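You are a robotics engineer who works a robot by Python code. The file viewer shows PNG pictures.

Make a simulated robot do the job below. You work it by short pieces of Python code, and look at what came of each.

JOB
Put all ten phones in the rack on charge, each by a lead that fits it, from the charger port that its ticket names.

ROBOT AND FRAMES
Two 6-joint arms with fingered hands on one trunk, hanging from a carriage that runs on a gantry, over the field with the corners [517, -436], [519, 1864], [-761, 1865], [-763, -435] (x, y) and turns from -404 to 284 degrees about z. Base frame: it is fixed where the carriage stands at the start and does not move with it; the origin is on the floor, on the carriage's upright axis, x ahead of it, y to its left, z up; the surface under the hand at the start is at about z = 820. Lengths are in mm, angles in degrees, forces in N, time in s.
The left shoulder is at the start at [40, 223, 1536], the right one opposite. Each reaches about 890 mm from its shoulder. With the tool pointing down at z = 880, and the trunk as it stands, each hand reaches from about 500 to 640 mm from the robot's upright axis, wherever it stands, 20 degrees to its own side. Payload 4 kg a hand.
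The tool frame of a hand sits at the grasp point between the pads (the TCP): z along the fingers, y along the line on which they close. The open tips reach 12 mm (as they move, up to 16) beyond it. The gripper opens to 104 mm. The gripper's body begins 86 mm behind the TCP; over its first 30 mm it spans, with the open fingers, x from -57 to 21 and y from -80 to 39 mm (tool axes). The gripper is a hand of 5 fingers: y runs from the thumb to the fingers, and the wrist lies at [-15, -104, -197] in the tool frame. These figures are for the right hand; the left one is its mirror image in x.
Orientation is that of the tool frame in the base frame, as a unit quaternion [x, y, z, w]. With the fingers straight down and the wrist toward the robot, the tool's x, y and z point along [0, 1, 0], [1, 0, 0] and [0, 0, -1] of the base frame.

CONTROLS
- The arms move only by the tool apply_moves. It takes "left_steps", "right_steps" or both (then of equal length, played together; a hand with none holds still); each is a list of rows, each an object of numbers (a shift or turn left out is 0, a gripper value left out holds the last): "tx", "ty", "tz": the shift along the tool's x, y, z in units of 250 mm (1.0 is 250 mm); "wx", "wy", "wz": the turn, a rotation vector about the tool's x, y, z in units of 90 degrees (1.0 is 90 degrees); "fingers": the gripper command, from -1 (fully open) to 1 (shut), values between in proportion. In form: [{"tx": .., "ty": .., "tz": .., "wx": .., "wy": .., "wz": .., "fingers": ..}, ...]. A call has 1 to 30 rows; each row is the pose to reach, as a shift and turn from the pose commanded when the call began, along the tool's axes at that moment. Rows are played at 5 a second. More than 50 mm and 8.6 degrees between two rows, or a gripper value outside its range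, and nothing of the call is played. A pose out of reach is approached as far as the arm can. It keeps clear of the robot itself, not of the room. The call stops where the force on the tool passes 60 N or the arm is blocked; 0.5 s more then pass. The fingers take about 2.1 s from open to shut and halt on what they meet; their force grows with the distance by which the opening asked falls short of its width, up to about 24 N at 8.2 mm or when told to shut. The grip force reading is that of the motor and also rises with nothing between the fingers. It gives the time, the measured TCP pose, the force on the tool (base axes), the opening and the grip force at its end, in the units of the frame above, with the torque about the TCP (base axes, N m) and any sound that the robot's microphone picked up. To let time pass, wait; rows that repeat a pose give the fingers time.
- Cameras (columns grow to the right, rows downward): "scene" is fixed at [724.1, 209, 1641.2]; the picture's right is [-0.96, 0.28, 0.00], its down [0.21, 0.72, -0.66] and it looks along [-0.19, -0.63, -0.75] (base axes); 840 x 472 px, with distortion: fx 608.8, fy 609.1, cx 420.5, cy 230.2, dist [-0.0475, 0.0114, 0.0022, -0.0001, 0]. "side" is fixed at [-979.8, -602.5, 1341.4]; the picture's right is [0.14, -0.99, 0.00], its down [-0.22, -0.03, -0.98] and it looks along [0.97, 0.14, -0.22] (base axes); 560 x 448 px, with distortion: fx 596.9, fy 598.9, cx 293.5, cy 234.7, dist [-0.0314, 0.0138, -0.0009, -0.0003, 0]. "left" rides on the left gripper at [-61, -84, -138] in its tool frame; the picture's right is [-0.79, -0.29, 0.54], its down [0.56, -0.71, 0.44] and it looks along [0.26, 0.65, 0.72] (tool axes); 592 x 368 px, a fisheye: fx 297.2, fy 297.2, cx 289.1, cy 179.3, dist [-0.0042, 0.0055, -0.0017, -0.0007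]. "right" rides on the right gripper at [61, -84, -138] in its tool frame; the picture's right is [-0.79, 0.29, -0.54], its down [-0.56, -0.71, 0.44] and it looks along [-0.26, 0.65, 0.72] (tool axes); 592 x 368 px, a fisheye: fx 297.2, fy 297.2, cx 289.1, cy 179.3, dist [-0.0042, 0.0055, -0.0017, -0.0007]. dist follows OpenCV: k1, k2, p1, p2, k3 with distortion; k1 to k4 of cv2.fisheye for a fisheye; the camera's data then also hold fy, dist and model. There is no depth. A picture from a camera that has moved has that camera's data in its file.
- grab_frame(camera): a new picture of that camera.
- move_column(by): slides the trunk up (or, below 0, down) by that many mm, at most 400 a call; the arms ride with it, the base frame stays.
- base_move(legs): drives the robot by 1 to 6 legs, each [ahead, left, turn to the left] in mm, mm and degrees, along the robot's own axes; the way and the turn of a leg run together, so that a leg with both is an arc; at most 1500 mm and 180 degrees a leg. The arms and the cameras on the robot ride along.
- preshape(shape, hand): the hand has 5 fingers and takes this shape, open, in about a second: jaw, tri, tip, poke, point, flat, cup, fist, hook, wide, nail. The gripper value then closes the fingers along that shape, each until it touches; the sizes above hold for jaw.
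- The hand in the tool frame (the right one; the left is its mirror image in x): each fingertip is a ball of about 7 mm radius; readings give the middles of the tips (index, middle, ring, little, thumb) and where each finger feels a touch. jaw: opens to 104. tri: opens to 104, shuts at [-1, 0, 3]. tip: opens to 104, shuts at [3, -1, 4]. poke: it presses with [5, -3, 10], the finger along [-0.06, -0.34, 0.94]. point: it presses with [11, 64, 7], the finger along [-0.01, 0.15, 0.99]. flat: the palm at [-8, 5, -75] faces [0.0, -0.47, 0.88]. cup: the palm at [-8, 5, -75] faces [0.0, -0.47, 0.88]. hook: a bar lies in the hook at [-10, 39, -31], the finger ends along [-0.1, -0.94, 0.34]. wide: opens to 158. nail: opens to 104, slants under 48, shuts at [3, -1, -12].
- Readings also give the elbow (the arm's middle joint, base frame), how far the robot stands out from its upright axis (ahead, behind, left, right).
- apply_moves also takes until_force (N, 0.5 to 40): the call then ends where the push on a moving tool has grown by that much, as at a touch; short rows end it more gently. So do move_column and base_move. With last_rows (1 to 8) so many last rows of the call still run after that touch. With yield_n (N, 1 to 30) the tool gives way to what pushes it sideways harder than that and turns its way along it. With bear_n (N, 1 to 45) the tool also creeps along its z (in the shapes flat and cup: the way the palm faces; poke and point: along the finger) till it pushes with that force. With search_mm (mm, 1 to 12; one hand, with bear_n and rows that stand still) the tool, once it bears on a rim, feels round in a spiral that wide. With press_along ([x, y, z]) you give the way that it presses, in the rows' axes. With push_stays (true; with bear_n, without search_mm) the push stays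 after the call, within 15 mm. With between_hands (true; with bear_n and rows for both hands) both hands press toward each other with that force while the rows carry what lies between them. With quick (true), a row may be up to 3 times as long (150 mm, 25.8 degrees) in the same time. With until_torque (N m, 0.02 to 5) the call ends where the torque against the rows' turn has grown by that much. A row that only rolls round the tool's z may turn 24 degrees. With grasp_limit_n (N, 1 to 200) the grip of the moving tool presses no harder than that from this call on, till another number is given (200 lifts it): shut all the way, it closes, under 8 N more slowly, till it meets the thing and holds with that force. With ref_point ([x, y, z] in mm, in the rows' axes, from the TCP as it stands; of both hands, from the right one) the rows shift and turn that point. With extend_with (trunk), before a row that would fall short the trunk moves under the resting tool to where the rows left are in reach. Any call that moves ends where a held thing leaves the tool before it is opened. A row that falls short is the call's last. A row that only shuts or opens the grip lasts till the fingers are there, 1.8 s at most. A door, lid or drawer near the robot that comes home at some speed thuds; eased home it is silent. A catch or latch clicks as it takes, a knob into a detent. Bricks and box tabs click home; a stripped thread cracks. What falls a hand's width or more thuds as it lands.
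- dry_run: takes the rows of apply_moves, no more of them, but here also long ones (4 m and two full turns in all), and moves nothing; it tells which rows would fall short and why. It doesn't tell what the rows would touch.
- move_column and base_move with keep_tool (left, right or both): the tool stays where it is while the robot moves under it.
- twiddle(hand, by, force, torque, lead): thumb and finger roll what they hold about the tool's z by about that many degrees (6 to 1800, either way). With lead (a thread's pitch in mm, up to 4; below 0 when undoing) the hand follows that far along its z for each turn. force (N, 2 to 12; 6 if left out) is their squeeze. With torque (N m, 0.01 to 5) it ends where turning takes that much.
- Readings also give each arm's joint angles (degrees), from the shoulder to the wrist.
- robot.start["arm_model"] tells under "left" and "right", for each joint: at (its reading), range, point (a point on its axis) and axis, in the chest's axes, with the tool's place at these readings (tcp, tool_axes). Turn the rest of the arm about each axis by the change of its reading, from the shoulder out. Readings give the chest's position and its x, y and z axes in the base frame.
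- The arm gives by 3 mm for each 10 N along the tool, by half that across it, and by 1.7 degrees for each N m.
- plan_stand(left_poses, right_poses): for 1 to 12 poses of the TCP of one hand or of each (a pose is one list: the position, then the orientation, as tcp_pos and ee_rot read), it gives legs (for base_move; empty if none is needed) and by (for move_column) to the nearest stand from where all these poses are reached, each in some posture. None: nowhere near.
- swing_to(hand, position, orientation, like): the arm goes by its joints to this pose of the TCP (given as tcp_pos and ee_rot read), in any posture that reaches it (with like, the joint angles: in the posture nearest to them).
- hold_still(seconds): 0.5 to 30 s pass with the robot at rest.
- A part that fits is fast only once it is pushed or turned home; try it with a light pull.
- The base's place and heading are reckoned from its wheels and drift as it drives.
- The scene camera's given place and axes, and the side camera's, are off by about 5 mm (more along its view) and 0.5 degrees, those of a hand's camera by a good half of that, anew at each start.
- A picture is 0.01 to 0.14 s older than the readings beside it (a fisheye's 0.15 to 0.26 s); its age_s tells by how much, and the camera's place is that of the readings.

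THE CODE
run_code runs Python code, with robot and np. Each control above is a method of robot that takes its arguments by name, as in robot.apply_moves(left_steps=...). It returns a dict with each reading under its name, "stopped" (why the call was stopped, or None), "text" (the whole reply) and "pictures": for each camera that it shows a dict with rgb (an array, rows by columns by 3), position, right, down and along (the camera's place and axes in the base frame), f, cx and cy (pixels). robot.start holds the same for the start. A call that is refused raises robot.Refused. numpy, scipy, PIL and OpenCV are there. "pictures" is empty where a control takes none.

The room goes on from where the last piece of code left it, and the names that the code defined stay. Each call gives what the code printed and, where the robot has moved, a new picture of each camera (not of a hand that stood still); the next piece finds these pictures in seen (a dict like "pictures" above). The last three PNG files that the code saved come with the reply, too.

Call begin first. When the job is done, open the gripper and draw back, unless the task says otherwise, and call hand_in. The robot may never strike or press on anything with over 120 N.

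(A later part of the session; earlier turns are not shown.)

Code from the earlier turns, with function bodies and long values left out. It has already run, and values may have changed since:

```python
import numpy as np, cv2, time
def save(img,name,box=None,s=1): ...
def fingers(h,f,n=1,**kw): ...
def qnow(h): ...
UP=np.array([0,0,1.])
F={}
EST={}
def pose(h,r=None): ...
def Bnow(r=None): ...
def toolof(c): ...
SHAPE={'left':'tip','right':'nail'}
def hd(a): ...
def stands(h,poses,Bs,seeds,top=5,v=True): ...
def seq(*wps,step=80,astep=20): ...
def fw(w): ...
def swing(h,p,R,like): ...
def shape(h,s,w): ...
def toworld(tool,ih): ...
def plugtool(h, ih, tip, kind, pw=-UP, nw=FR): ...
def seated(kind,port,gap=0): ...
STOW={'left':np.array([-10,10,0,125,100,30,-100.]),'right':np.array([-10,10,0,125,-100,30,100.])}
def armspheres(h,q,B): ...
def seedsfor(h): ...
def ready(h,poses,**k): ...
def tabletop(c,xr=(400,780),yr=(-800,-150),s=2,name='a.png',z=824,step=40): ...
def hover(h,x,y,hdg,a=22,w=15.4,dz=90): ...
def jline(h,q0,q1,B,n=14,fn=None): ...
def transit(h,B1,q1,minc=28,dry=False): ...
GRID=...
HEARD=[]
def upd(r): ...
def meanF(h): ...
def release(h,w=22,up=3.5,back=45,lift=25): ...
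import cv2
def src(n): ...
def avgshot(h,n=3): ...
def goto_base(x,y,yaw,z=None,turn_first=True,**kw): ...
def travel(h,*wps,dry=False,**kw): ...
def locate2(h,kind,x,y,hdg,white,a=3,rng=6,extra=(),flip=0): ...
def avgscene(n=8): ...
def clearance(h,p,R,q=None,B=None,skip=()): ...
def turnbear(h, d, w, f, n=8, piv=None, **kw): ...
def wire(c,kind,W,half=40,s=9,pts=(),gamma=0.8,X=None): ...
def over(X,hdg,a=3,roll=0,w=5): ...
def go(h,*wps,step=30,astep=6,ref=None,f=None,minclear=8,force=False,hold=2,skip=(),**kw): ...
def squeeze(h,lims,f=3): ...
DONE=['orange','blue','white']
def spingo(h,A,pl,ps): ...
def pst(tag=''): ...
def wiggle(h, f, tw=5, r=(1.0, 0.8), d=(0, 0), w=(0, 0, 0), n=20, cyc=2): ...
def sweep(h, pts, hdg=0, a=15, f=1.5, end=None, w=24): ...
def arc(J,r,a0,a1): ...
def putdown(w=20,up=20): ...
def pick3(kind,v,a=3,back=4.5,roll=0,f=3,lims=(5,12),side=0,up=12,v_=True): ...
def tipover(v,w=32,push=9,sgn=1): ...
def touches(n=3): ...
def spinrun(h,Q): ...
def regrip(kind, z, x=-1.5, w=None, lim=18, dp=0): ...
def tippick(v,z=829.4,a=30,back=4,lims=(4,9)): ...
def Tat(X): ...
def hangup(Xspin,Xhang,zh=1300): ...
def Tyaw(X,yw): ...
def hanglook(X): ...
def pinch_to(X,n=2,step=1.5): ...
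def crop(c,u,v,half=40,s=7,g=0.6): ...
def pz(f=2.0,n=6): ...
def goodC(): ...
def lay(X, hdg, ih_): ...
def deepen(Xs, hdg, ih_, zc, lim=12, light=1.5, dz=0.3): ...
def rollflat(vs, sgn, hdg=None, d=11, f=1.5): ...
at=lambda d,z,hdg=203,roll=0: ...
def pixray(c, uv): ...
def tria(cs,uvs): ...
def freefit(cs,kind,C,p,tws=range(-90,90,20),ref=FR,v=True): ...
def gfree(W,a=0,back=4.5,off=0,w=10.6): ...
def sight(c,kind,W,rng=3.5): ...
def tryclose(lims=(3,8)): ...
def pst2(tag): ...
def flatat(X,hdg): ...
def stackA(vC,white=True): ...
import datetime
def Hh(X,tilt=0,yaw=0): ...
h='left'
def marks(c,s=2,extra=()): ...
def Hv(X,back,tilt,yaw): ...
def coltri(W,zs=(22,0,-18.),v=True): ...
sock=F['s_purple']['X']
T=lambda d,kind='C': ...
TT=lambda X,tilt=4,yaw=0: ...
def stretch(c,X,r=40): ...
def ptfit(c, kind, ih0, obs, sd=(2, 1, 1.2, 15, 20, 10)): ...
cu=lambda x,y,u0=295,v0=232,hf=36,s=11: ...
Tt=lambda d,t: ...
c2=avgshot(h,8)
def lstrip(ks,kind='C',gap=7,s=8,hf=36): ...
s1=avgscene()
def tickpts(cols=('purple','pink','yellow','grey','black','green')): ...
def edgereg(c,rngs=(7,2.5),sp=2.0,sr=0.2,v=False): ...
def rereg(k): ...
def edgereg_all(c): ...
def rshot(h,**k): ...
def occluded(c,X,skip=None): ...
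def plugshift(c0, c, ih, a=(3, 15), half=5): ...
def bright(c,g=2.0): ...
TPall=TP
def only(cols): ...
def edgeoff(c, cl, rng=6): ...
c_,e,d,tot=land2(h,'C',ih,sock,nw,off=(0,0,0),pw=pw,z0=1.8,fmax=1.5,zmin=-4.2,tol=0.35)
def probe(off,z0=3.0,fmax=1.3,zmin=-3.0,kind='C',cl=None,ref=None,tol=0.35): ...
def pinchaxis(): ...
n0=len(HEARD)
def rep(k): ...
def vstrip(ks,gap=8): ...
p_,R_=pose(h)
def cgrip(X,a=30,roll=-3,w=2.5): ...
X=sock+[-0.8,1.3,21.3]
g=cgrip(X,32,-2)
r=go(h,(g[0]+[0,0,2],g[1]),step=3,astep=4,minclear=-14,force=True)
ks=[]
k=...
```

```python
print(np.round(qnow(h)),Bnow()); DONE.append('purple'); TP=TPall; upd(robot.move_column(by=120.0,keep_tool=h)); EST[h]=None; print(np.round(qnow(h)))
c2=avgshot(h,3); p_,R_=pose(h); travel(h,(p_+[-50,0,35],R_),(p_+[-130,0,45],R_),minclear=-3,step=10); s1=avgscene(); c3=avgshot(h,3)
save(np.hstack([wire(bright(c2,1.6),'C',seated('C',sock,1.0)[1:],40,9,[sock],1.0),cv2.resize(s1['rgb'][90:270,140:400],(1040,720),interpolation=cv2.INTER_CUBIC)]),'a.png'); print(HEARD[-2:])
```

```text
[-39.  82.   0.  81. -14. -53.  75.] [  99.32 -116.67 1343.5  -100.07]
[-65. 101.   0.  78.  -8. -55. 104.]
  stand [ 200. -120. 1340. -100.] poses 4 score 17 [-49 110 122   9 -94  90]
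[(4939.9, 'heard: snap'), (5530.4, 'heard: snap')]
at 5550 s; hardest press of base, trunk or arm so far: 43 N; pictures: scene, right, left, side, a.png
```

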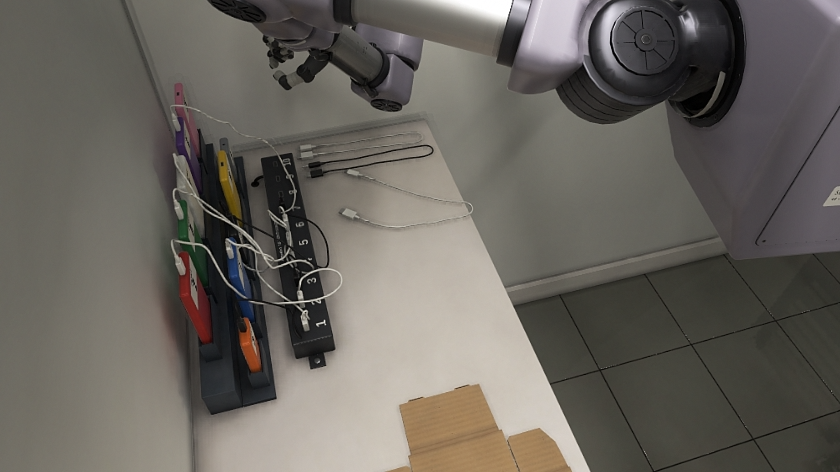

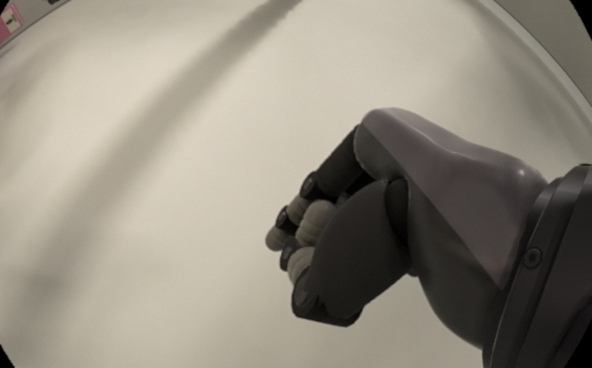

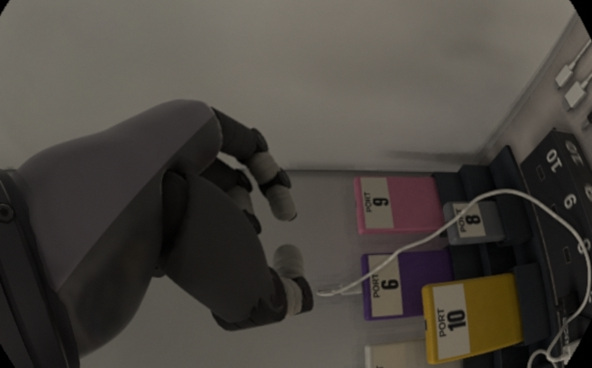

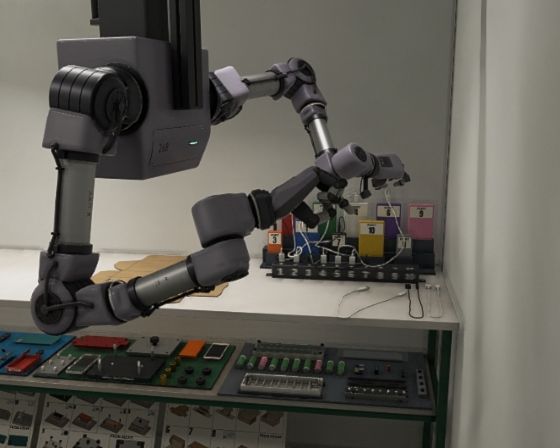

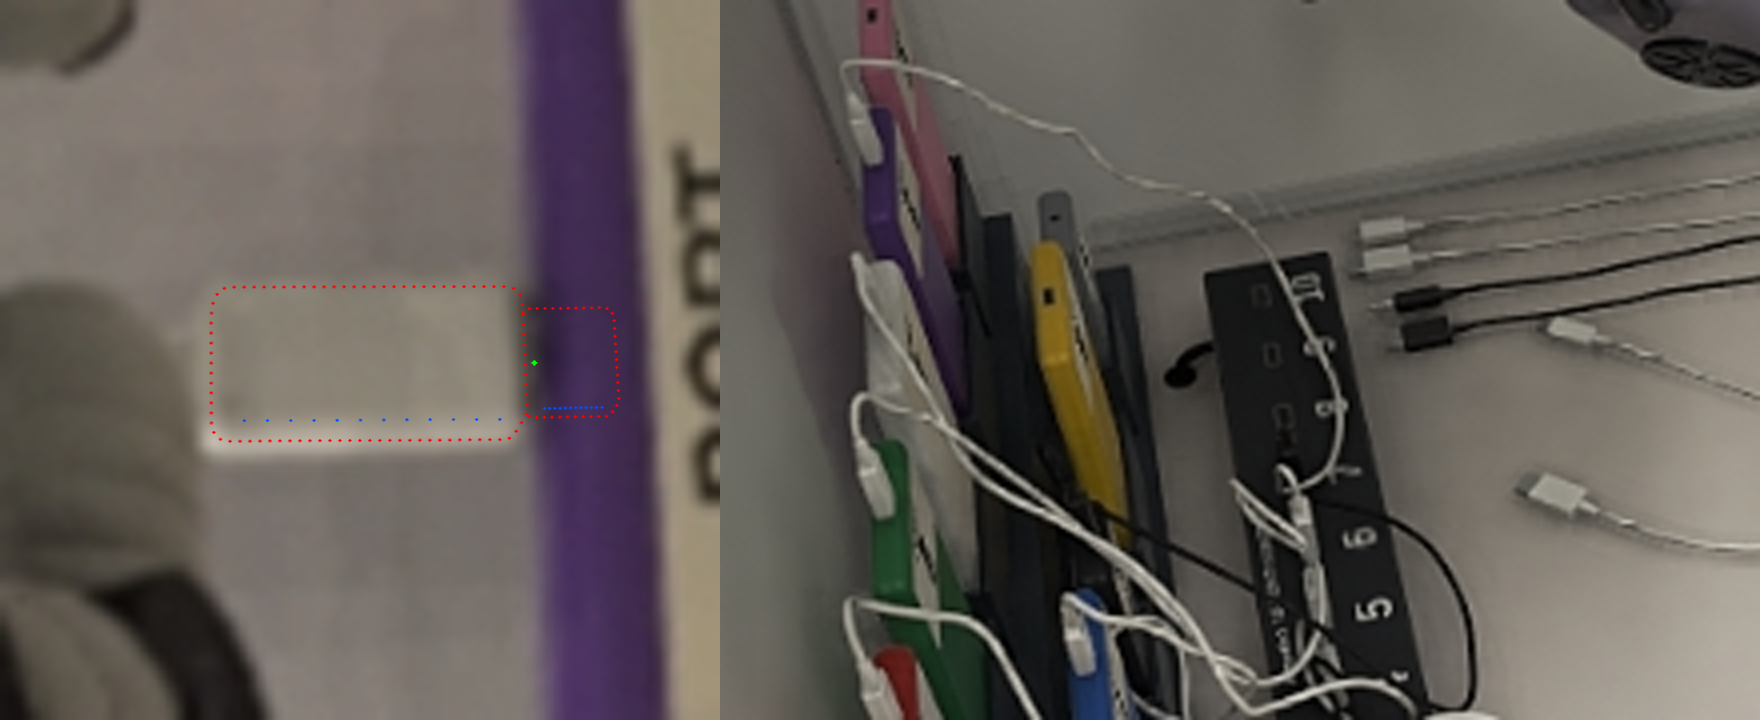

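```python
for n in ['shove','pick3','locate2','tippick','nailpick','putdown','spinplan','spingo','fitflat','tabletop']:
    try: print(src(n)); print()
    except Exception as e: print(n,'ERR',e)
for nm,X,w_ in (('pink',F['s_pink']['X']+[0,1,18],3),('yellow',F['s_yellow']['X']+[0,1,18],3),('grey',F['s_grey']['X']+[0,1,19],3),('p10',F['p10']['X']+[0,1,18],12),('p9',F['p9']['X']+[0,1,18],12)):
    print(nm,[(a,clearance(h,*cgrip(X,a,0,w_))[:3]) for a in (10,20,32,45)])
```

```text
#259 def shove(h,X,ds,hdg=0,a=15,f=1.5,end='nail',w=24):
    # one fingertip down on the table at X, then along the shifts ds
    if SHAPE[h]!='poke': upd(robot.preshape(shape='poke',hand=h)); SHAPE[h]='poke'; fingers(h,1.0,2)
    g=pokeat(h,[X[0],X[1],TZ+8.0],hdg,a)
    go(h,(g[0]+[0,0,35],g[1]),minclear=-2); c=rshot(h); go(h,(g[0]+[0,0,11],g[1]),minclear=-2); c=rshot(h); go(h,(g[0]+[0,0,3],g[1]),step=3,minclear=-6)
    bear(h,f,10); c1=rshot(h); print(' on',np.round(ptip(c1),1),meanF(h),c1['n'])
    for d in ds:
        R=pose(h)[1]; n=min(28,max(3,int(np.linalg.norm(d)/4))); rows=[]
        for k in list(range(1,n+1))+[n,n]:
            t=R.T@np.array([d[0],d[1],0.])*k/n/250; rows.append(dict(tx=float(t[0]),ty=float(t[1]),tz=float(t[2])))
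        upd(robot.apply_moves(**{h+'_steps':rows},bear_n=f,press_along=dn(h))); EST[h]=None
    c2=rshot(h); print(' at',np.round(ptip(c2),1),meanF(h)); lift(h,12,4); lift(h,33,11)
    if end: shape(h,end,w)
    return [c1,c2]


#359 def pick3(kind,v,a=3,back=4.5,roll=0,f=3,lims=(5,12),side=0,up=12,v_=True):
    p_=hd(v[2]); X=np.array([v[0],v[1],828.0])-back*p_+side*np.cross(UP,p_); g=gpose2(h,X,p_,UP,a,PL[kind]['W']); Q=rv(p_*roll*(1 if h=='right' else -1)); g=(X+Q@(g[0]-X),Q@g[1])
    go(h,(g[0]+[0,0,22],g[1]),minclear=-2); go(h,(g[0]+[0,0,10],g[1]),minclear=-2); c=shot(h)
    go(h,(g[0]+[0,0,5],g[1]),step=3,minclear=-5,until_force=6); bear(h,f,10); c1=rshot(h); t=ST['r'][h+'_touch']
    if np.mean(c1['tips'],0)[2]>831: print('NOT DOWN',c1['tips'],t); return None,[c1]
    for lim in lims: upd(robot.apply_moves(**{h+'_steps':[{'fingers':1.0}]*6},bear_n=f,press_along=dn(h),grasp_limit_n=lim)); EST[h]=None
    c2=rshot(h)
    if ST['r'][h+'_grip_width']<0.8: print('NOTHING HELD'); return None,[c1,c2]
    vv,s_=fitflat([c2],kind,*v,None,rng=3); ih0=ihfrom(c2,kind,vv)
    lift(h,up,4); c3=rshot(h); print('roll',roll,'f',f,'down',t[0] is not None,t[4] is not None,'|',*touches()); return ih0,[c1,c2,c3]


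#169 def locate2(h,kind,x,y,hdg,white,a=3,rng=6,extra=(),flip=0):
    g=gpose2(h,(x,y,828),hd(hdg+flip),UP,a,PL[kind]['W']); go(h,(g[0]-22*hd(hdg+flip)+[0,0,38],g[1]),minclear=0); c=rshot(h)
    if c['n']<2: EST[h]=toolof(c)
    v,sc=fitflat([c]+list(extra),kind,x,y,hdg,white,rng=rng); print('flat',v,round(sc,3),'n',c['n']); c['W']=(kind,np.array([v[0],v[1],TZ+PL[kind]['T']/2]),hd(v[2]),UP)
    return v,c


#398 def tippick(v,z=829.4,a=30,back=4,lims=(4,9)):
    p_=hd(v[2]); X=np.array([v[0],v[1],z]); g=gpose2(h,X-back*p_,p_,UP,a,15.4,k=0)
    go(h,(g[0]+[0,0,20],g[1]),minclear=-4); c=rshot(h); go(h,(g[0]+[0,0,8],g[1]),minclear=-8); c=rshot(h)
    r=go(h,(g[0]+[0,0,0.3],g[1]),step=2,minclear=-14,until_force=2); c1=rshot(h); print(np.round(c1['tips']-X,1).tolist(),meanF(h),ST['r'].get(h+'_touch'))
    if np.mean(c1['tips'],0)[2]>z+2.2: return None,[c1]
    for l_ in lims: upd(robot.apply_moves(**{h+'_steps':[{'fingers':1.0}]*6},grasp_limit_n=l_)); EST[h]=None
    c2=rshot(h); vv,s_=fitflat([c2],'A',*v,True,z=z,rng=1.5); p,R=toolof(c2); ih0=(R.T@(np.array([vv[0],vv[1],z])-p),R.T@hd(vv[2]),R.T@UP)
    lift(h,15,4); c3=avgshot(h); print(*touches()); return ih0,[c1,c2,c3]


#61 def nailpick(h,kind,v,a=22,back=1.5,side=0,lim=5,bear=3,lift=22):
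    p_=hd(v[2]); g=gpose(h,np.array([v[0],v[1],828.3])-back*p_+side*np.cross(UP,p_),p_,UP,a,PL[kind]['W'])
    go(h,(g[0]+[0,0,22],g[1]),minclear=-2); go(h,(g[0]+[0,0,11],g[1]),minclear=-2); c=shot(h)
    go(h,(g[0]+[0,0,10],g[1]),minclear=-2)
    quiet(go,h,(g[0]+[0,0,-5],g[1]),step=1.5,until_force=2.5,minclear=-9); EST[h]=None
    upd(robot.apply_moves(**{h+'_steps':[{}]*5},bear_n=bear,press_along=dn(h))); c2=tshot(h); print(' tips',c2['tips'],c2['n'])
    if np.mean(c2['tips'],0)[2]>830.6: print('NOT DOWN'); return [c2]
    upd(robot.apply_moves(**{h+'_steps':[{'fingers':1.0}]*3},bear_n=bear,press_along=dn(h),grasp_limit_n=lim)); EST[h]=None
    c3=tshot(h); p,R=pose(h); go(h,(p+[0,0,lift],R),step=5,minclear=-9); c4=tshot(h)
    return [c2,c3,c4]


#359 def putdown(w=20,up=20):
    bear(h,2,10); c1=rshot(h)
    if np.mean(c1['tips'],0)[2]>833: bear(h,2,10); c1=rshot(h)
    if np.mean(c1['tips'],0)[2]>833: raise RuntimeError('not down %s'%c1['tips'])
    upd(robot.apply_moves(**{h+'_steps':[{'fingers':fw(w)}]*4})); EST[h]=None; lift(h,up,4); return np.mean(c1['tips'],0)


#336 def spinplan(h,A,ps,top=6,v=True,Bs=None):
    B0=Bnow(); qa,E=ikb(h,*A,B0,qnow(h),40); qa=qa[0]; out=stands(h,ps,GRID[h] if Bs is None else Bs,seedsfor(h),v=False); seen_={}; res=[]
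    out=[o for o in out if bodyclear(o[1])>40 and tclear(other(h),qnow(other(h)),o[1])>45]; out.sort(key=lambda o:-(min(o[0],30)-np.linalg.norm(o[1][:3]-B0[:3])/150-abs(o[1][3]-B0[3])/20))
    for o in out:
        key=(int(np.sign(o[5][5])),int(round(o[5][4]/90))); lst=seen_.setdefault(key,[])
        if len(lst)>=top//2 or any(np.abs(b-o[1]).max()<1 for b in lst) or o[0]<min(12,out[0][0]-2): continue
        lst.append(o[1])
        for s in (0,0.2,0.4,0.6,0.8,1):
            Bm=B0+(o[1]-B0)*s; Bm[0]=min(Bm[0],200); m1,q1=(99,qa) if s==0 else trackq(h,*A,qa,B0,Bm,True)
            if m1<5: break
            qb,E=ikb(h,*ps[0],Bm,o[5],40); qb=qb[0]
            if E[0]>1.5: continue
            m2,q2=(99,o[5]) if s==1 else trackq(h,*ps[0],qb,Bm,o[1],True)
            if m2<5 or np.abs(q2-o[5]).max()>5: continue
            Q,m,cl=spinpath(h,q1,qb,Bm)
            if Q is not None: res.append((min(o[0],m1+10,m2+10,m+5,cl/1.5,28)-np.abs(qb-q1)[4:].sum()/100-(0<s<1),Bm,o[1],Q,(round(o[0]),round(m1),round(m2),round(m),round(cl))))
        if res and max(r[0] for r in res)>19: break
    res.sort(key=lambda r:-r[0])
    if v:
        print('stands',len(out),[round(o[0]) for o in out[:3]])
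        for r in res[:2]: print(round(r[0],1),np.round(r[1]),r[2],r[4],np.round(r[3][0][JI]).astype(int),np.round(r[3][-1][JI]).astype(int))
    return res[0] if res else None


#336 def spingo(h,A,pl,ps):
    go(h,A,step=15,minclear=-14); _,Bm,B,Q,_=pl
    if np.abs(Bm-Bnow()).max()>6: goto_base(Bm[0],Bm[1],Bm[3],Bm[2],True,keep_tool=h); EST[h]=None
    qb,E=ikb(h,*ps[0],Bnow(),Q[-1],40); Q,m,cl=spinpath(h,qnow(h),qb[0],Bnow())
    if Q is None or m<3 or cl<8: raise RuntimeError('spin refused %s %s'%(m,cl))
    spinrun(h,Q)
    if np.abs(B-Bnow()).max()>12: goto_base(B[0],B[1],B[3],B[2],True,keep_tool=h); EST[h]=None
    c=rshot(h,wide=True)
    if c['n']>=5: setdrift([c])
    tinfo(h); return c


#29 def fitflat(cs,kind,x,y,hdg,white,z=None,rng=3,zfree=False):
    z=TZ+PL[kind]['T']/2 if z is None else z
    def f(v,sig): return -sum(escore(c,kind,(v[0],v[1],z+(v[3] if zfree else 0)),hd(v[2])+(UP*np.tan(np.radians(v[4])) if zfree else 0),UP,sig,white) for c in cs)/len(cs)
    G=[(x+dx,y+dy,hdg+da)+((0,0) if zfree else ()) for dx in np.arange(-rng,rng+.1,1.5) for dy in np.arange(-rng,rng+.1,1.5) for da in (-6,0,6)]
    v=np.array(min(G,key=lambda v:f(v,1.2)),float); st=np.array([1,1,3,1.5,4])[:len(v)]
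    for sig in (1.2,0.6):
        s=minimize(f,v,args=(sig,),method='Nelder-Mead',options=dict(initial_simplex=np.vstack([v,v+np.diag(st)]),xatol=0.05,fatol=1e-4)); v=s.x; st=st/2
    return v,-s.fun


#68 def tabletop(c,xr=(400,780),yr=(-800,-150),s=2,name='a.png',z=824,step=40): save(grid(ortho(c,z,xr,yr,s),xr,yr,s,step),name)


pink [(10, (3.9, 'pink', 10)), (20, (6.0, 'pink', 10)), (32, (8.5, 'pink', 10)), (45, (8.5, 'wally', 6))]
yellow [(10, (3.9, 'yellow', 10)), (20, (6.0, 'yellow', 10)), (32, (8.5, 'yellow', 10)), (45, (11.1, 'yellow', 10))]
grey [(10, (7.7, 'grey', 10)), (20, (9.5, 'grey', 10)), (32, (11.7, 'grey', 10)), (45, (14.0, 'grey', 10))]
p10 [(10, (-24.1, 'table', 4)), (20, (2.4, 'table', 4)), (32, (10.8, 'charger', 10)), (45, (13.0, 'charger', 10))]
p9 [(10, (-24.1, 'table', 4)), (20, (2.4, 'table', 4)), (32, (10.8, 'charger', 10)), (45, (13.0, 'charger', 10))]
at 5550 s; hardest press of base, trunk or arm so far: 43 N; pictures: none, as the robot has not moved
```

```python
def dense(P_,n=12): P_=np.array(P_,float); return np.vstack([a+(b-a)*s for a,b in zip(P_[:-1],P_[1:]) for s in np.arange(n)/n]+[P_[-1:]])
def curve3(cA,PA,cB,PB):
    PBd=dense(PB,8); RB=np.array([pixray(cB,u) for u in PBd]); out=[]
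    for u in PA:
        d=pixray(cA,np.array(u,float)); n=np.cross(d,RB); n/=np.linalg.norm(n,axis=1)[:,None]; e=n@(cB['position']-cA['position']); js=[j for j in range(len(e)-1) if e[j]*e[j+1]<=0] or [np.abs(e).argmin()]
        out.append([np.round(tria([cA,cB],[np.array(u,float),PBd[j]])[0]).astype(int).tolist() for j in js])
    return out
PS=[(285,212),(294,203),(295,188),(288,172),(277,152),(265,141),(245,135),(227.5,122),(205,112),(185,106)]
PLf=[(545,352),(565,322),(583,300),(590,270),(580,238),(560,215),(535,198),(510,192),(480,197),(450,222),(425,240),(400,250),(372,272),(345,288),(322,294)]
for u,o in zip(PS,curve3(s1,PS,c3,PLf)): print(u,o)
```

```text
(285, 212) [[739, -569, 860], [739, -597, 831]]
(294, 203) [[721, -573, 875]]
(295, 188) [[714, -560, 921], [713, -612, 872]]
(288, 172) [[718, -643, 884]]
(277, 152) [[731, -671, 911]]
(265, 141) [[747, -681, 933]]
(245, 135) [[778, -671, 962]]
(227.5, 122) [[799, -652, 1010]]
(205, 112) [[826, -627, 1055]]
(185, 106) [[852, -627, 1071]]
at 5550 s; hardest press of base, trunk or arm so far: 43 N; pictures: none, as the robot has not moved
```

```python
fingers(h,fw(24),2); up_=lambda g,d:(g[0]+np.array(d,float),g[1])
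ps=seq(up_(over((540,-600,828),0,3),(0,0,150)),over((445,-530,828),0),over((445,-530,860),0),over((465,-240,850),-20))
out=stands(h,ps,GRID[h],seedsfor(h),top=6)
for nm,g in (('A9',over((661,-693,828),0,3,-1,15.4)),('A10',over((667,-752,828),0,3,-1,15.4)),('A10b',over((640,-690,828),-20,3,-1,15.4))): print(nm,clearance(h,*g)); stands(h,[up_(g,(0,0,40)),g],GRID[h],seedsfor(h),top=2)
print(src('pokeat'))
```

```text
22 [ 200. -120. 1540. -130.] margin 22 clear 144 q5 70 [-17  55  50 -98  90  17] [ -44   21   80 -137   70   22]
22 [ 200. -120. 1540. -130.] margin 22 clear 144 q5 70 [-17  55  50 -98  90  17] [ -44   21   80 -137   70   22]
21 [  50. -320. 1590. -110.] margin 21 clear 134 q5 50 [ -21   50   53 -112   86    3] [ -45   21   54 -140   50   -7]
21 [  50. -320. 1590. -110.] margin 21 clear 134 q5 50 [ -21   50   53 -112   86    3] [ -45   21   54 -140   50   -7]
20 [ 150. -170. 1540. -120.] margin 20 clear 148 q5 70 [ -12   52   54 -108   94   15] [ -46   23   80 -141   70   15]
20 [ 150. -170. 1540. -120.] margin 20 clear 148 q5 70 [ -12   52   54 -108   94   15] [ -46   23   80 -141   70   15]
A9 (-63.9, 'wally', 3)
21 [ 200. -270. 1340. -120.] margin 21 clear 46 q5 90 [-33  72  63 -85  90   9] [-22  63  55 -98  94   6]
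21 [ 200. -270. 1340. -120.] margin 21 clear 46 q5 90 [-33  72  63 -85  90   9] [-22  63  55 -98  94   6]
A10 (-122.9, 'wally', 3)
2 [ 200. -270. 1340. -120.] margin 8 clear 3 q5 99 [ -12   63   72   81 -105 -154] [  -4   54   63   69 -107 -160]
2 [ 200. -270. 1340. -120.] margin 8 clear 3 q5 99 [ -12   63   72   81 -105 -154] [  -4   54   63   69 -107 -160]
A10b (-52.5, 'wally', 3)
25 [  50. -270. 1340. -120.] margin 26 clear 51 q5 87 [-33  73  46 -96  87 -24] [ -19   65   36 -112   89  -28]
25 [  50. -270. 1340. -120.] margin 26 clear 51 q5 87 [-33  73  45 -96  87 -24] [ -19   65   36 -112   89  -28]
#259 def pokeat(h,X,hdg=0,a=15):
    with asshape(h,'tip'): R=gpose2(h,X,hd(hdg),UP,a,0)[1]
    return np.array(X,float)-R@np.array([5.3*(1 if h=='right' else -1),-2.4,2.5]),R
at 5550 s; hardest press of base, trunk or arm so far: 43 N; pictures: scene, left, side
```

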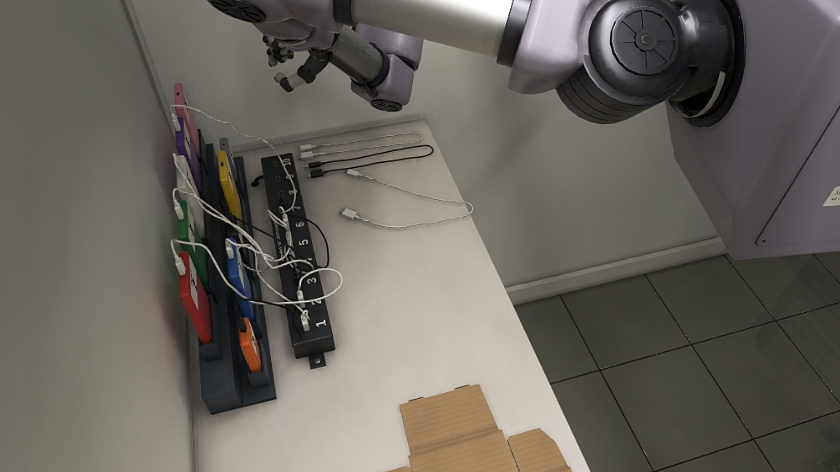

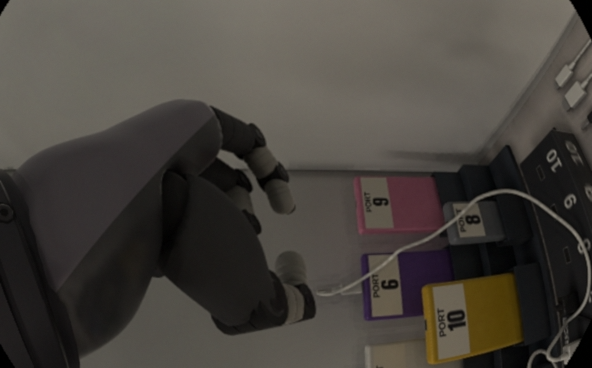

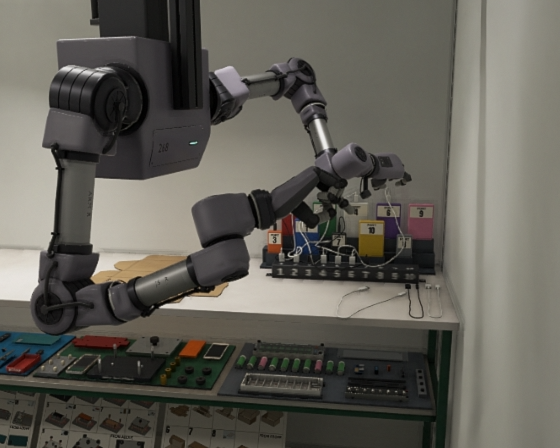

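```python
p_,R_=pose(h); travel(h,(p_+[-130,90,20],R_),minclear=5); print(np.round(qnow(h)),Bnow())
transit('left',Bnow(),STOW['left'],dry=True)
h='right'; SHAPE['right']='nail'
ps=seq(hover(h,600,-570,-25,15,dz=120)[0],over((617,-570,828),-25),over((617,-570,900),-25),over((661,-693,900),0),over((661,-693,828),0))
print([clearance(h,*g)[:3] for g in (over((661,-693,828),0,3,-1,26),over((667,-752,828),0,3,-1,26),over((660,-725,828),0,3,-1,26))])
out=stands(h,ps,GRID[h],seedsfor(h),top=4); SHAPE['right']='poke'; h='left'
```

```text
stand [ 100.  -70. 1340. -100.] poses 3 score 12 [ -45  104  132    5 -103   84]
[ -45.  102.    0.  132.    4. -104.   82.] [ 101.22  -71.17 1341.1  -100.33]
transit via 0 clear [101. 101.] cap [80. 60.]
[(8.0, 'table', 10), (-8.7, 'wally', 6), (8.0, 'table', 10)]
24 [ 100. -420. 1540.   70.] margin 24 clear 49 q5 55 [ -38   49   85 -132   87   20] [ -21   41   26 -135   55  -42]
24 [ 100. -420. 1540.   70.] margin 24 clear 49 q5 55 [ -38   49   85 -132   87   20] [ -21   41   26 -135   55  -42]
24 [  50. -270. 1440.   50.] margin 24 clear 85 q5 64 [ -42   74   90 -120   84    9] [ -14   54   34 -139   64  -56]
24 [  50. -270. 1440.   50.] margin 24 clear 85 q5 64 [ -42   74   90 -120   84    9] [ -14   54   34 -139   64  -56]
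at 5556 s; hardest press of base, trunk or arm so far: 43 N; pictures: scene, right, left, side
```

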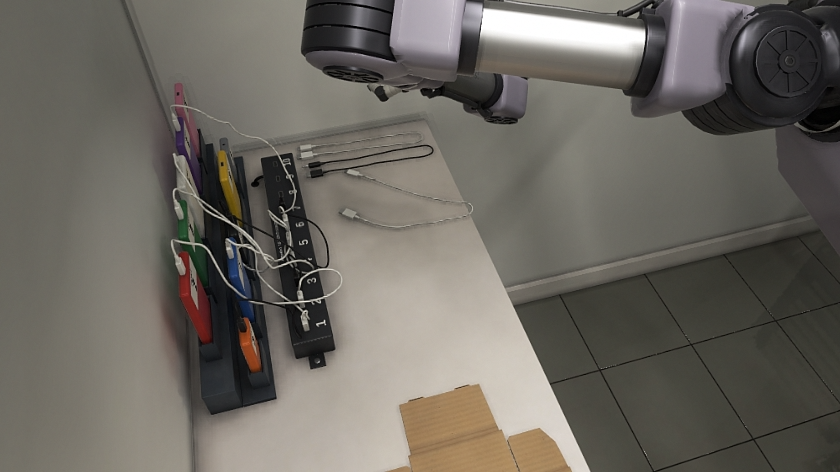

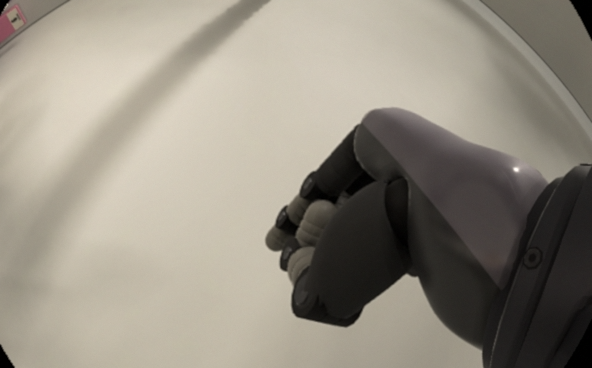

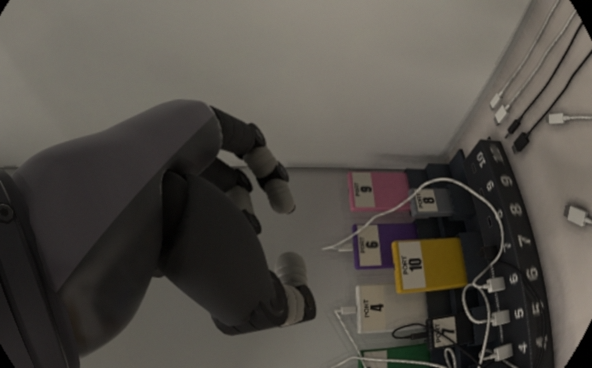

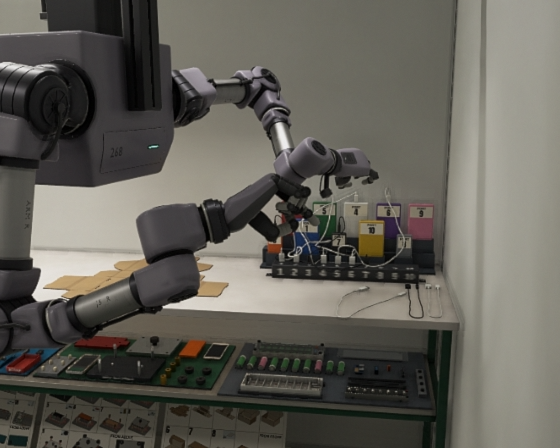

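```python
goto_base(-40,-70,-100,1400); EST['left']=None
transit('left',Bnow(),STOW['left']); upd(robot.preshape(shape='poke',hand='left')); SHAPE['left']='poke'; EST['left']=None; print(np.round(qnow('left')))
h='right'; EST[h]=None; shape(h,'nail',26)
ps=seq(hover(h,600,-570,-25,15,dz=120)[0],over((617,-570,828),-25),over((617,-570,900),-25))
c_=ready(h,ps); c_=avgshot(h); print(c_['n'],Bnow(),np.round(qnow(h)))
tabletop(c_,xr=(400,760),yr=(-800,-460),s=3,step=20)
```

```text
transit via 0 clear [150. 150.] cap [80. 60.]
Traceback (most recent call last):
  File "code574", line 2, in <module>
    transit('left',Bnow(),STOW['left']); upd(robot.preshape(shape='poke',hand='left')); SHAPE['left']='poke'; EST['left']=None; print(np.round(qnow('left')))
    ~~~~~~~^^^^^^^^^^^^^^^^^^^^^^^^^^^^
RuntimeError: joints off [-32.  71.   0. 130.  30. -70.  26.] asked [-23.  44.   0. 128.  64. -20. -32.] ["left hand out of reach, approached as far as the arm can: row 11 (row 11: the arm can't take that pose from this posture; short by 7.0 mm and 3.0 degrees)", 'hardest press of base, trunk or arm so far: 43 N', 'stops so far: 1']
at 5561 s; hardest press of base, trunk or arm so far: 43 N; pictures: scene, right, left, side
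```

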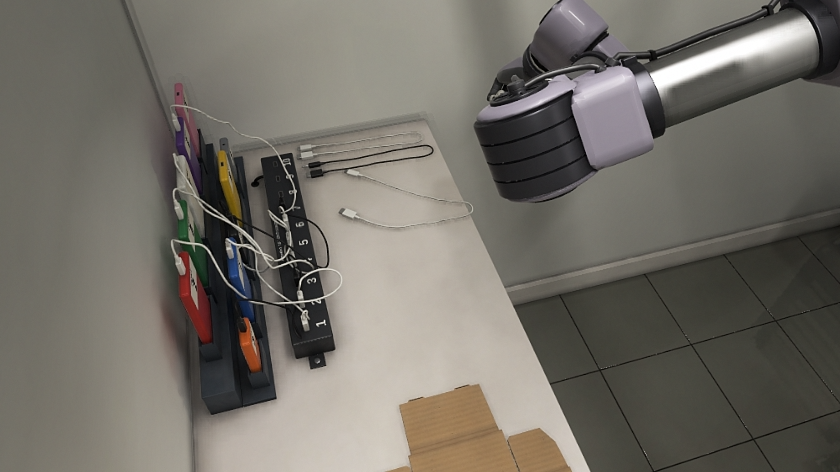

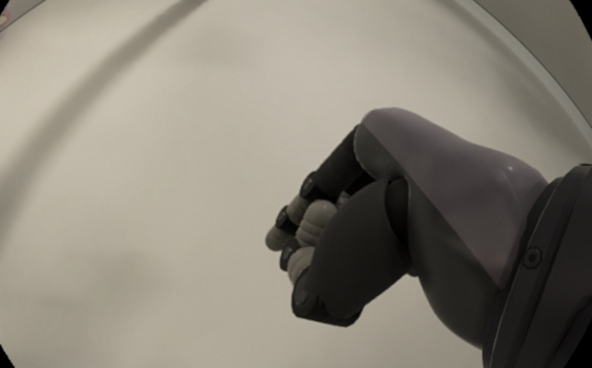

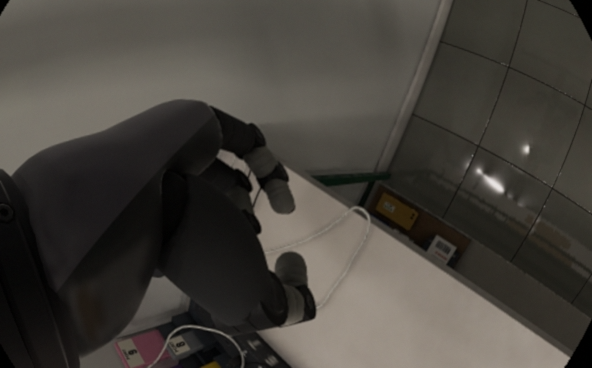

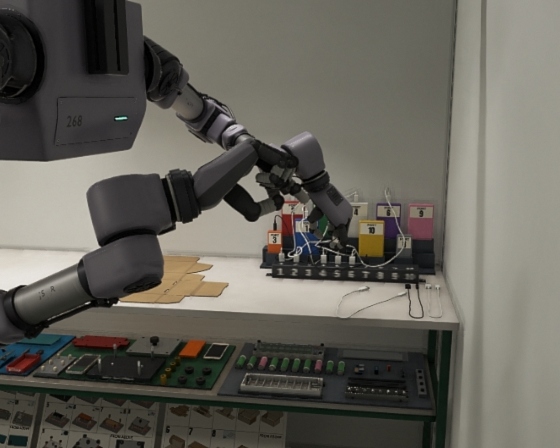

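```python
h='left'; EST[h]=None; print(pose(h)[0],armspheres(h,STOW[h],Bnow())[0],jline(h,qnow(h),STOW[h],Bnow()))
swing(h,*armspheres(h,STOW[h],Bnow()),STOW[h]); print(np.round(qnow(h))); upd(robot.preshape(shape='poke',hand='left')); SHAPE['left']='poke'; EST['left']=None
assert np.abs(qnow(h)-STOW[h]).max()<6
h='right'; EST[h]=None; shape(h,'nail',26)
ps=seq(hover(h,600,-570,-25,15,dz=120)[0],over((617,-570,828),-25),over((617,-570,900),-25))
c_=ready(h,ps); c_=avgshot(h); print(c_['n'],Bnow(),np.round(qnow(h)))
tabletop(c_,xr=(400,760),yr=(-800,-460),s=3,step=20)
```

```text
[ 368.66 -484.6  1013.8 ] [ 198.55 -650.86 1152.13] 149.9
Traceback (most recent call last):
  File "code575", line 2, in <module>
    swing(h,*armspheres(h,STOW[h],Bnow()),STOW[h]); print(np.round(qnow(h))); upd(robot.preshape(shape='poke',hand='left')); SHAPE['left']='poke'; EST['left']=None
    ~~~~~^^^^^^^^^^^^^^^^^^^^^^^^^^^^^^^^^^^^^^^^^
  File "code21", line 6, in swing
    pb=DR['R'].T@(np.array(p)-DR['t']); r=upd(robot.swing_to(hand=h,position=[float(x) for x in pb],orientation=quat(DR['R'].T@R),like=[float(x) for x in like])); EST[h]=None
                                              ~~~~~~~~~~~~~~^^^^^^^^^^^^^^^^^^^^^^^^^^^^^^^^^^^^^^^^^^^^^^^^^^^^^^^^^^^^^^^^^^^^^^^^^^^^^^^^^^^^^^^^^^^^^^^^^^^^
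Refused: it found no way there; nothing moved
at 5561 s; hardest press of base, trunk or arm so far: 43 N; pictures: scene, side
```

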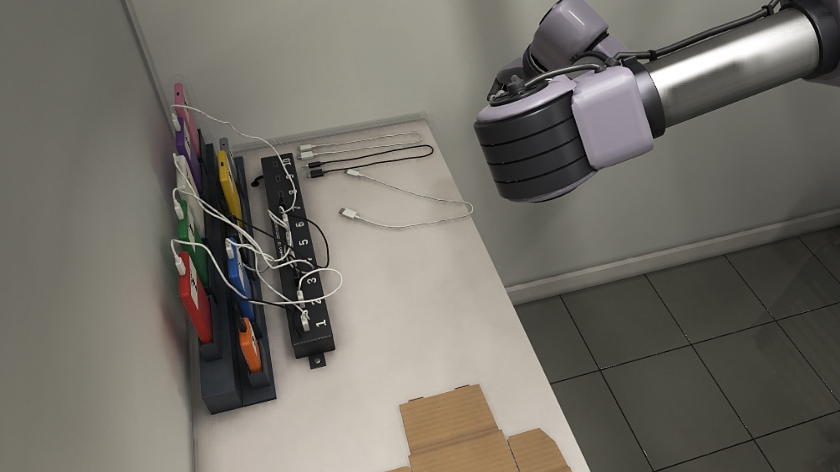

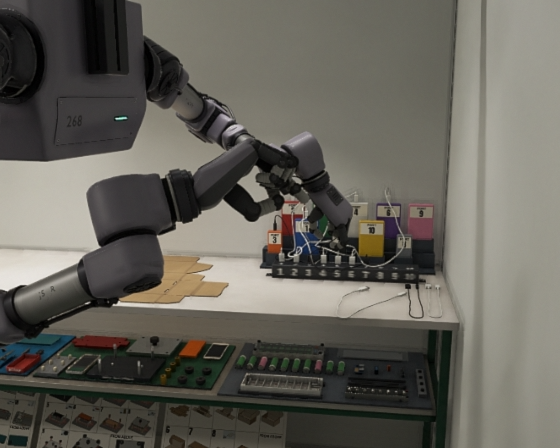

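```python
h='left'; q=qnow(h)
for qm in ([-28,50,0,127,40,-65,15],[-30,55,0,125,30,-70,26],[-25,40,0,125,30,-70,26]):
    qm=np.array(qm,float); print(armspheres(h,qm,Bnow())[0],jline(h,q,qm,Bnow()))
    try: swing(h,*armspheres(h,qm,Bnow()),qm); break
    except robot.Refused as e: print(e)
print(np.round(qnow(h)))
transit('left',Bnow(),STOW['left']); upd(robot.preshape(shape='poke',hand='left')); SHAPE['left']='poke'; EST['left']=None; print(np.round(qnow(h)))
assert np.abs(qnow(h)-STOW[h]).max()<6
h='right'; EST[h]=None; shape(h,'nail',26)
ps=seq(hover(h,600,-570,-25,15,dz=120)[0],over((617,-570,828),-25),over((617,-570,900),-25))
c_=ready(h,ps); c_=avgshot(h); print(c_['n'],Bnow(),np.round(qnow(h)))
tabletop(c_,xr=(400,760),yr=(-800,-460),s=3,step=20)
```

```text
[ 277.71 -449.71  944.38] 183.8
[-28.  50.   0. 127.  40. -66.  15.]
transit via 0 clear [150. 150.] cap [80. 60.]
[ -10.   10.    0.  125.  100.   30. -101.]
stand 28 [ 100. -420. 1540.   70.] margin 28 clear 57 q5 73 [ -38   49   85 -132   87   20] [ -30   47   60 -120   79   -4]
transit via 0 clear [56. 56.] cap [56. 56.]
reg n 2 rms 0.0 shift [ 2.7  -1.89 -0.33] [-0.08 -0.05  0.23]
2 [  99.31 -418.97 1541.3    69.98] [ -38.   49.    0.   84. -132.   86.   19.]
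at 5594 s; hardest press of base, trunk or arm so far: 43 N; pictures: scene, right, left, side, a.png
```

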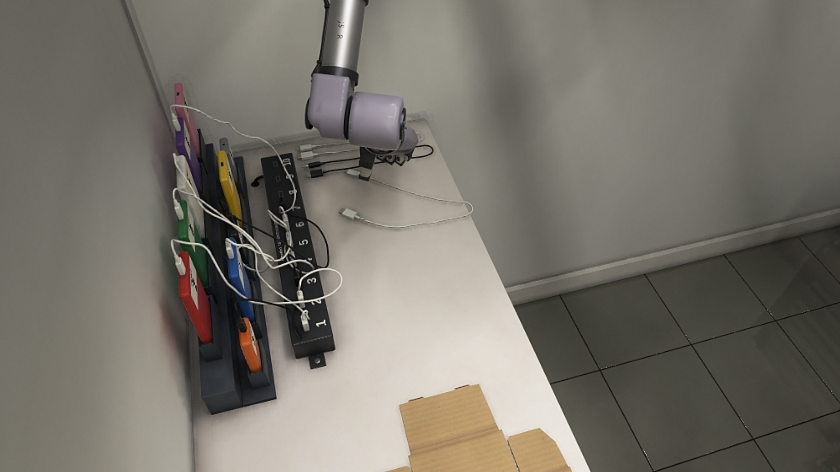

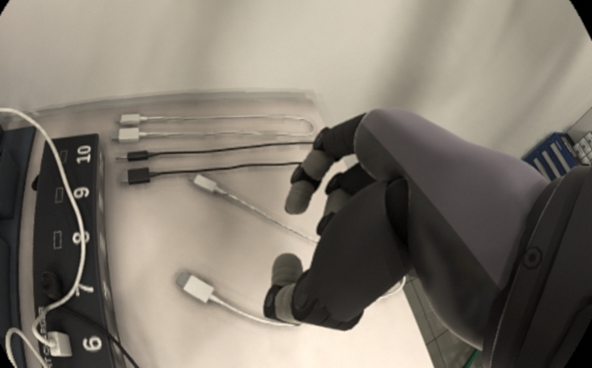

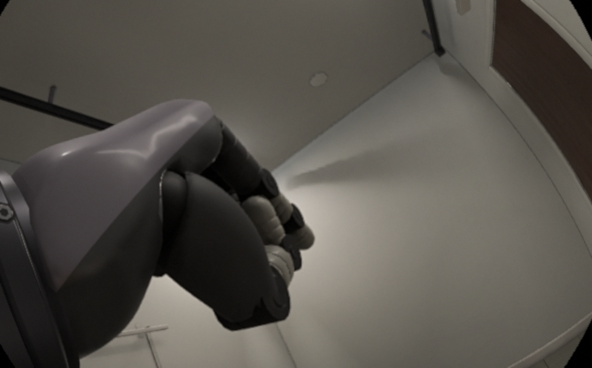

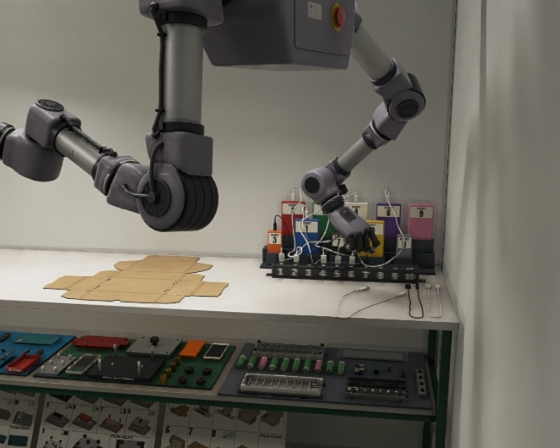

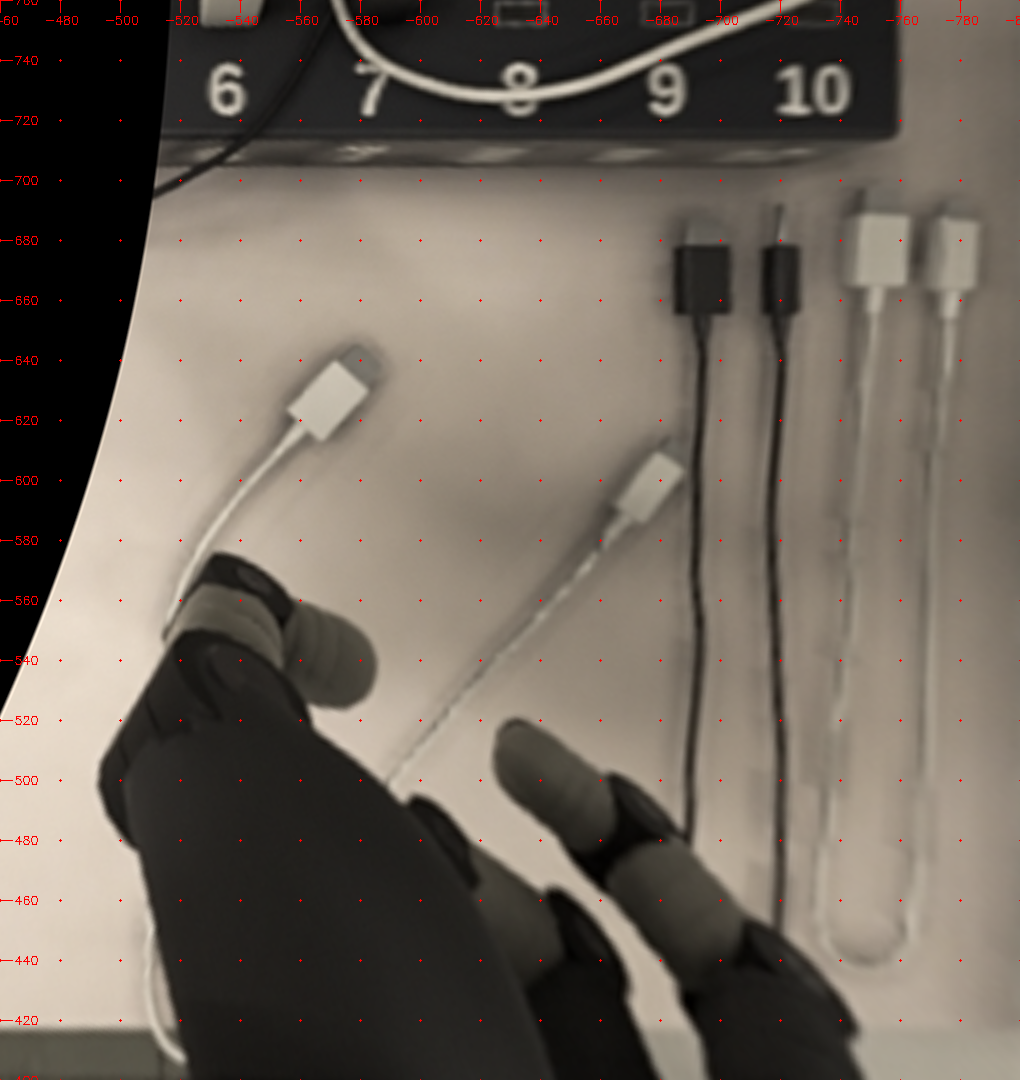

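```python
v,c_=locate2(h,'A',626,-569,-42,True,rng=4); im0=wire(c_,'A',c_['W'][1:],45,6)
ih,cs=pick3('A',v,a=3,back=4,roll=-1,f=4,lims=(5,10))
def PA(x,y,z,e=0,hdg=0):
    e=np.radians(e); p=hd(hdg)*np.cos(e)+UP*np.sin(e); n=-hd(hdg)*np.sin(e)+UP*np.cos(e); return plugtool(h,ih,np.array([x,y,z],float)+20.7*p,'A',p,n)
if ih is not None:
    print(ih); save(np.hstack([im0,wire(cs[2],'A',toworld(toolof(cs[2]),ih),45,6)]),'a.png')
    ws=[PA(610,-565,900,0,-35),PA(550,-570,1100,30,-10),PA(550,-600,1350,45),PA(665,-250,1350,45),PA(650,-250,1290,45),PA(460,-255,1120,40),PA(455,-340,1030,30),PA(530,-360,930,15),PA(610,-360,850,0)]
    st=travel(h,*ws,dry=True)
```

```text
flat [ 622.88 -567.1   -44.51] 0.247 n 0
roll -1 f 4 down True True | [  4.    6.1 -10.2] [  1.   -9.8 -13.3] 10.3 [[7.1, 10.4, -11.9], [-0.7, -14.9, -14.0]]
(array([ 6.35, -4.56, -9.49]), array([ 0.98, -0.2 ,  0.05]), array([ 0.06,  0.  , -1.  ]))
  stand None poses 1 score 35 [ -21   43   47 -121   80   -5]
  stand None poses 1 score 34 [ -29   47   61 -119   81   -1]
  stand None poses 1 score 25 [ -41   54   82 -122   80   16]
  stand None poses 1 score 16 [ -50   61   99 -126   81   31]
  stand [ -50. -320. 1590.   60.] poses 1 score 26 [ -40   65   80 -135   77    8]
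  stand [ -50. -370. 1590.   60.] poses 1 score 22 [ -42   70   97 -142   87   21]
  stand [ -50. -320. 1590.   50.] poses 1 score 12 [ -43   81  103 -141   86   21]
Traceback (most recent call last):
  File "code577", line 8, in <module>
    st=travel(h,*ws,dry=True)
  File "code157", line 32, in travel
    steps,q,B=plan(h,seq(pose(h),*wps,step=60,astep=15),qnow(h),Bnow())
              ~~~~^^^^^^^^^^^^^^^^^^^^^^^^^^^^^^^^^^^^^^^^^^^^^^^^^^^^^
  File "code157", line 22, in plan
    if not hit: raise RuntimeError('plan stuck, %d left, q %s'%(n,np.round(q)))
                ^^^^^^^^^^^^^^^^^^^^^^^^^^^^^^^^^^^^^^^^^^^^^^^^^^^^^^^^^^^^^^^
RuntimeError: plan stuck, 26 left, q [ -43.   81.    0.  103. -141.   86.   21.]
at 5610 s; hardest press of base, trunk or arm so far: 43 N; pictures: scene, right, side, a.png
```

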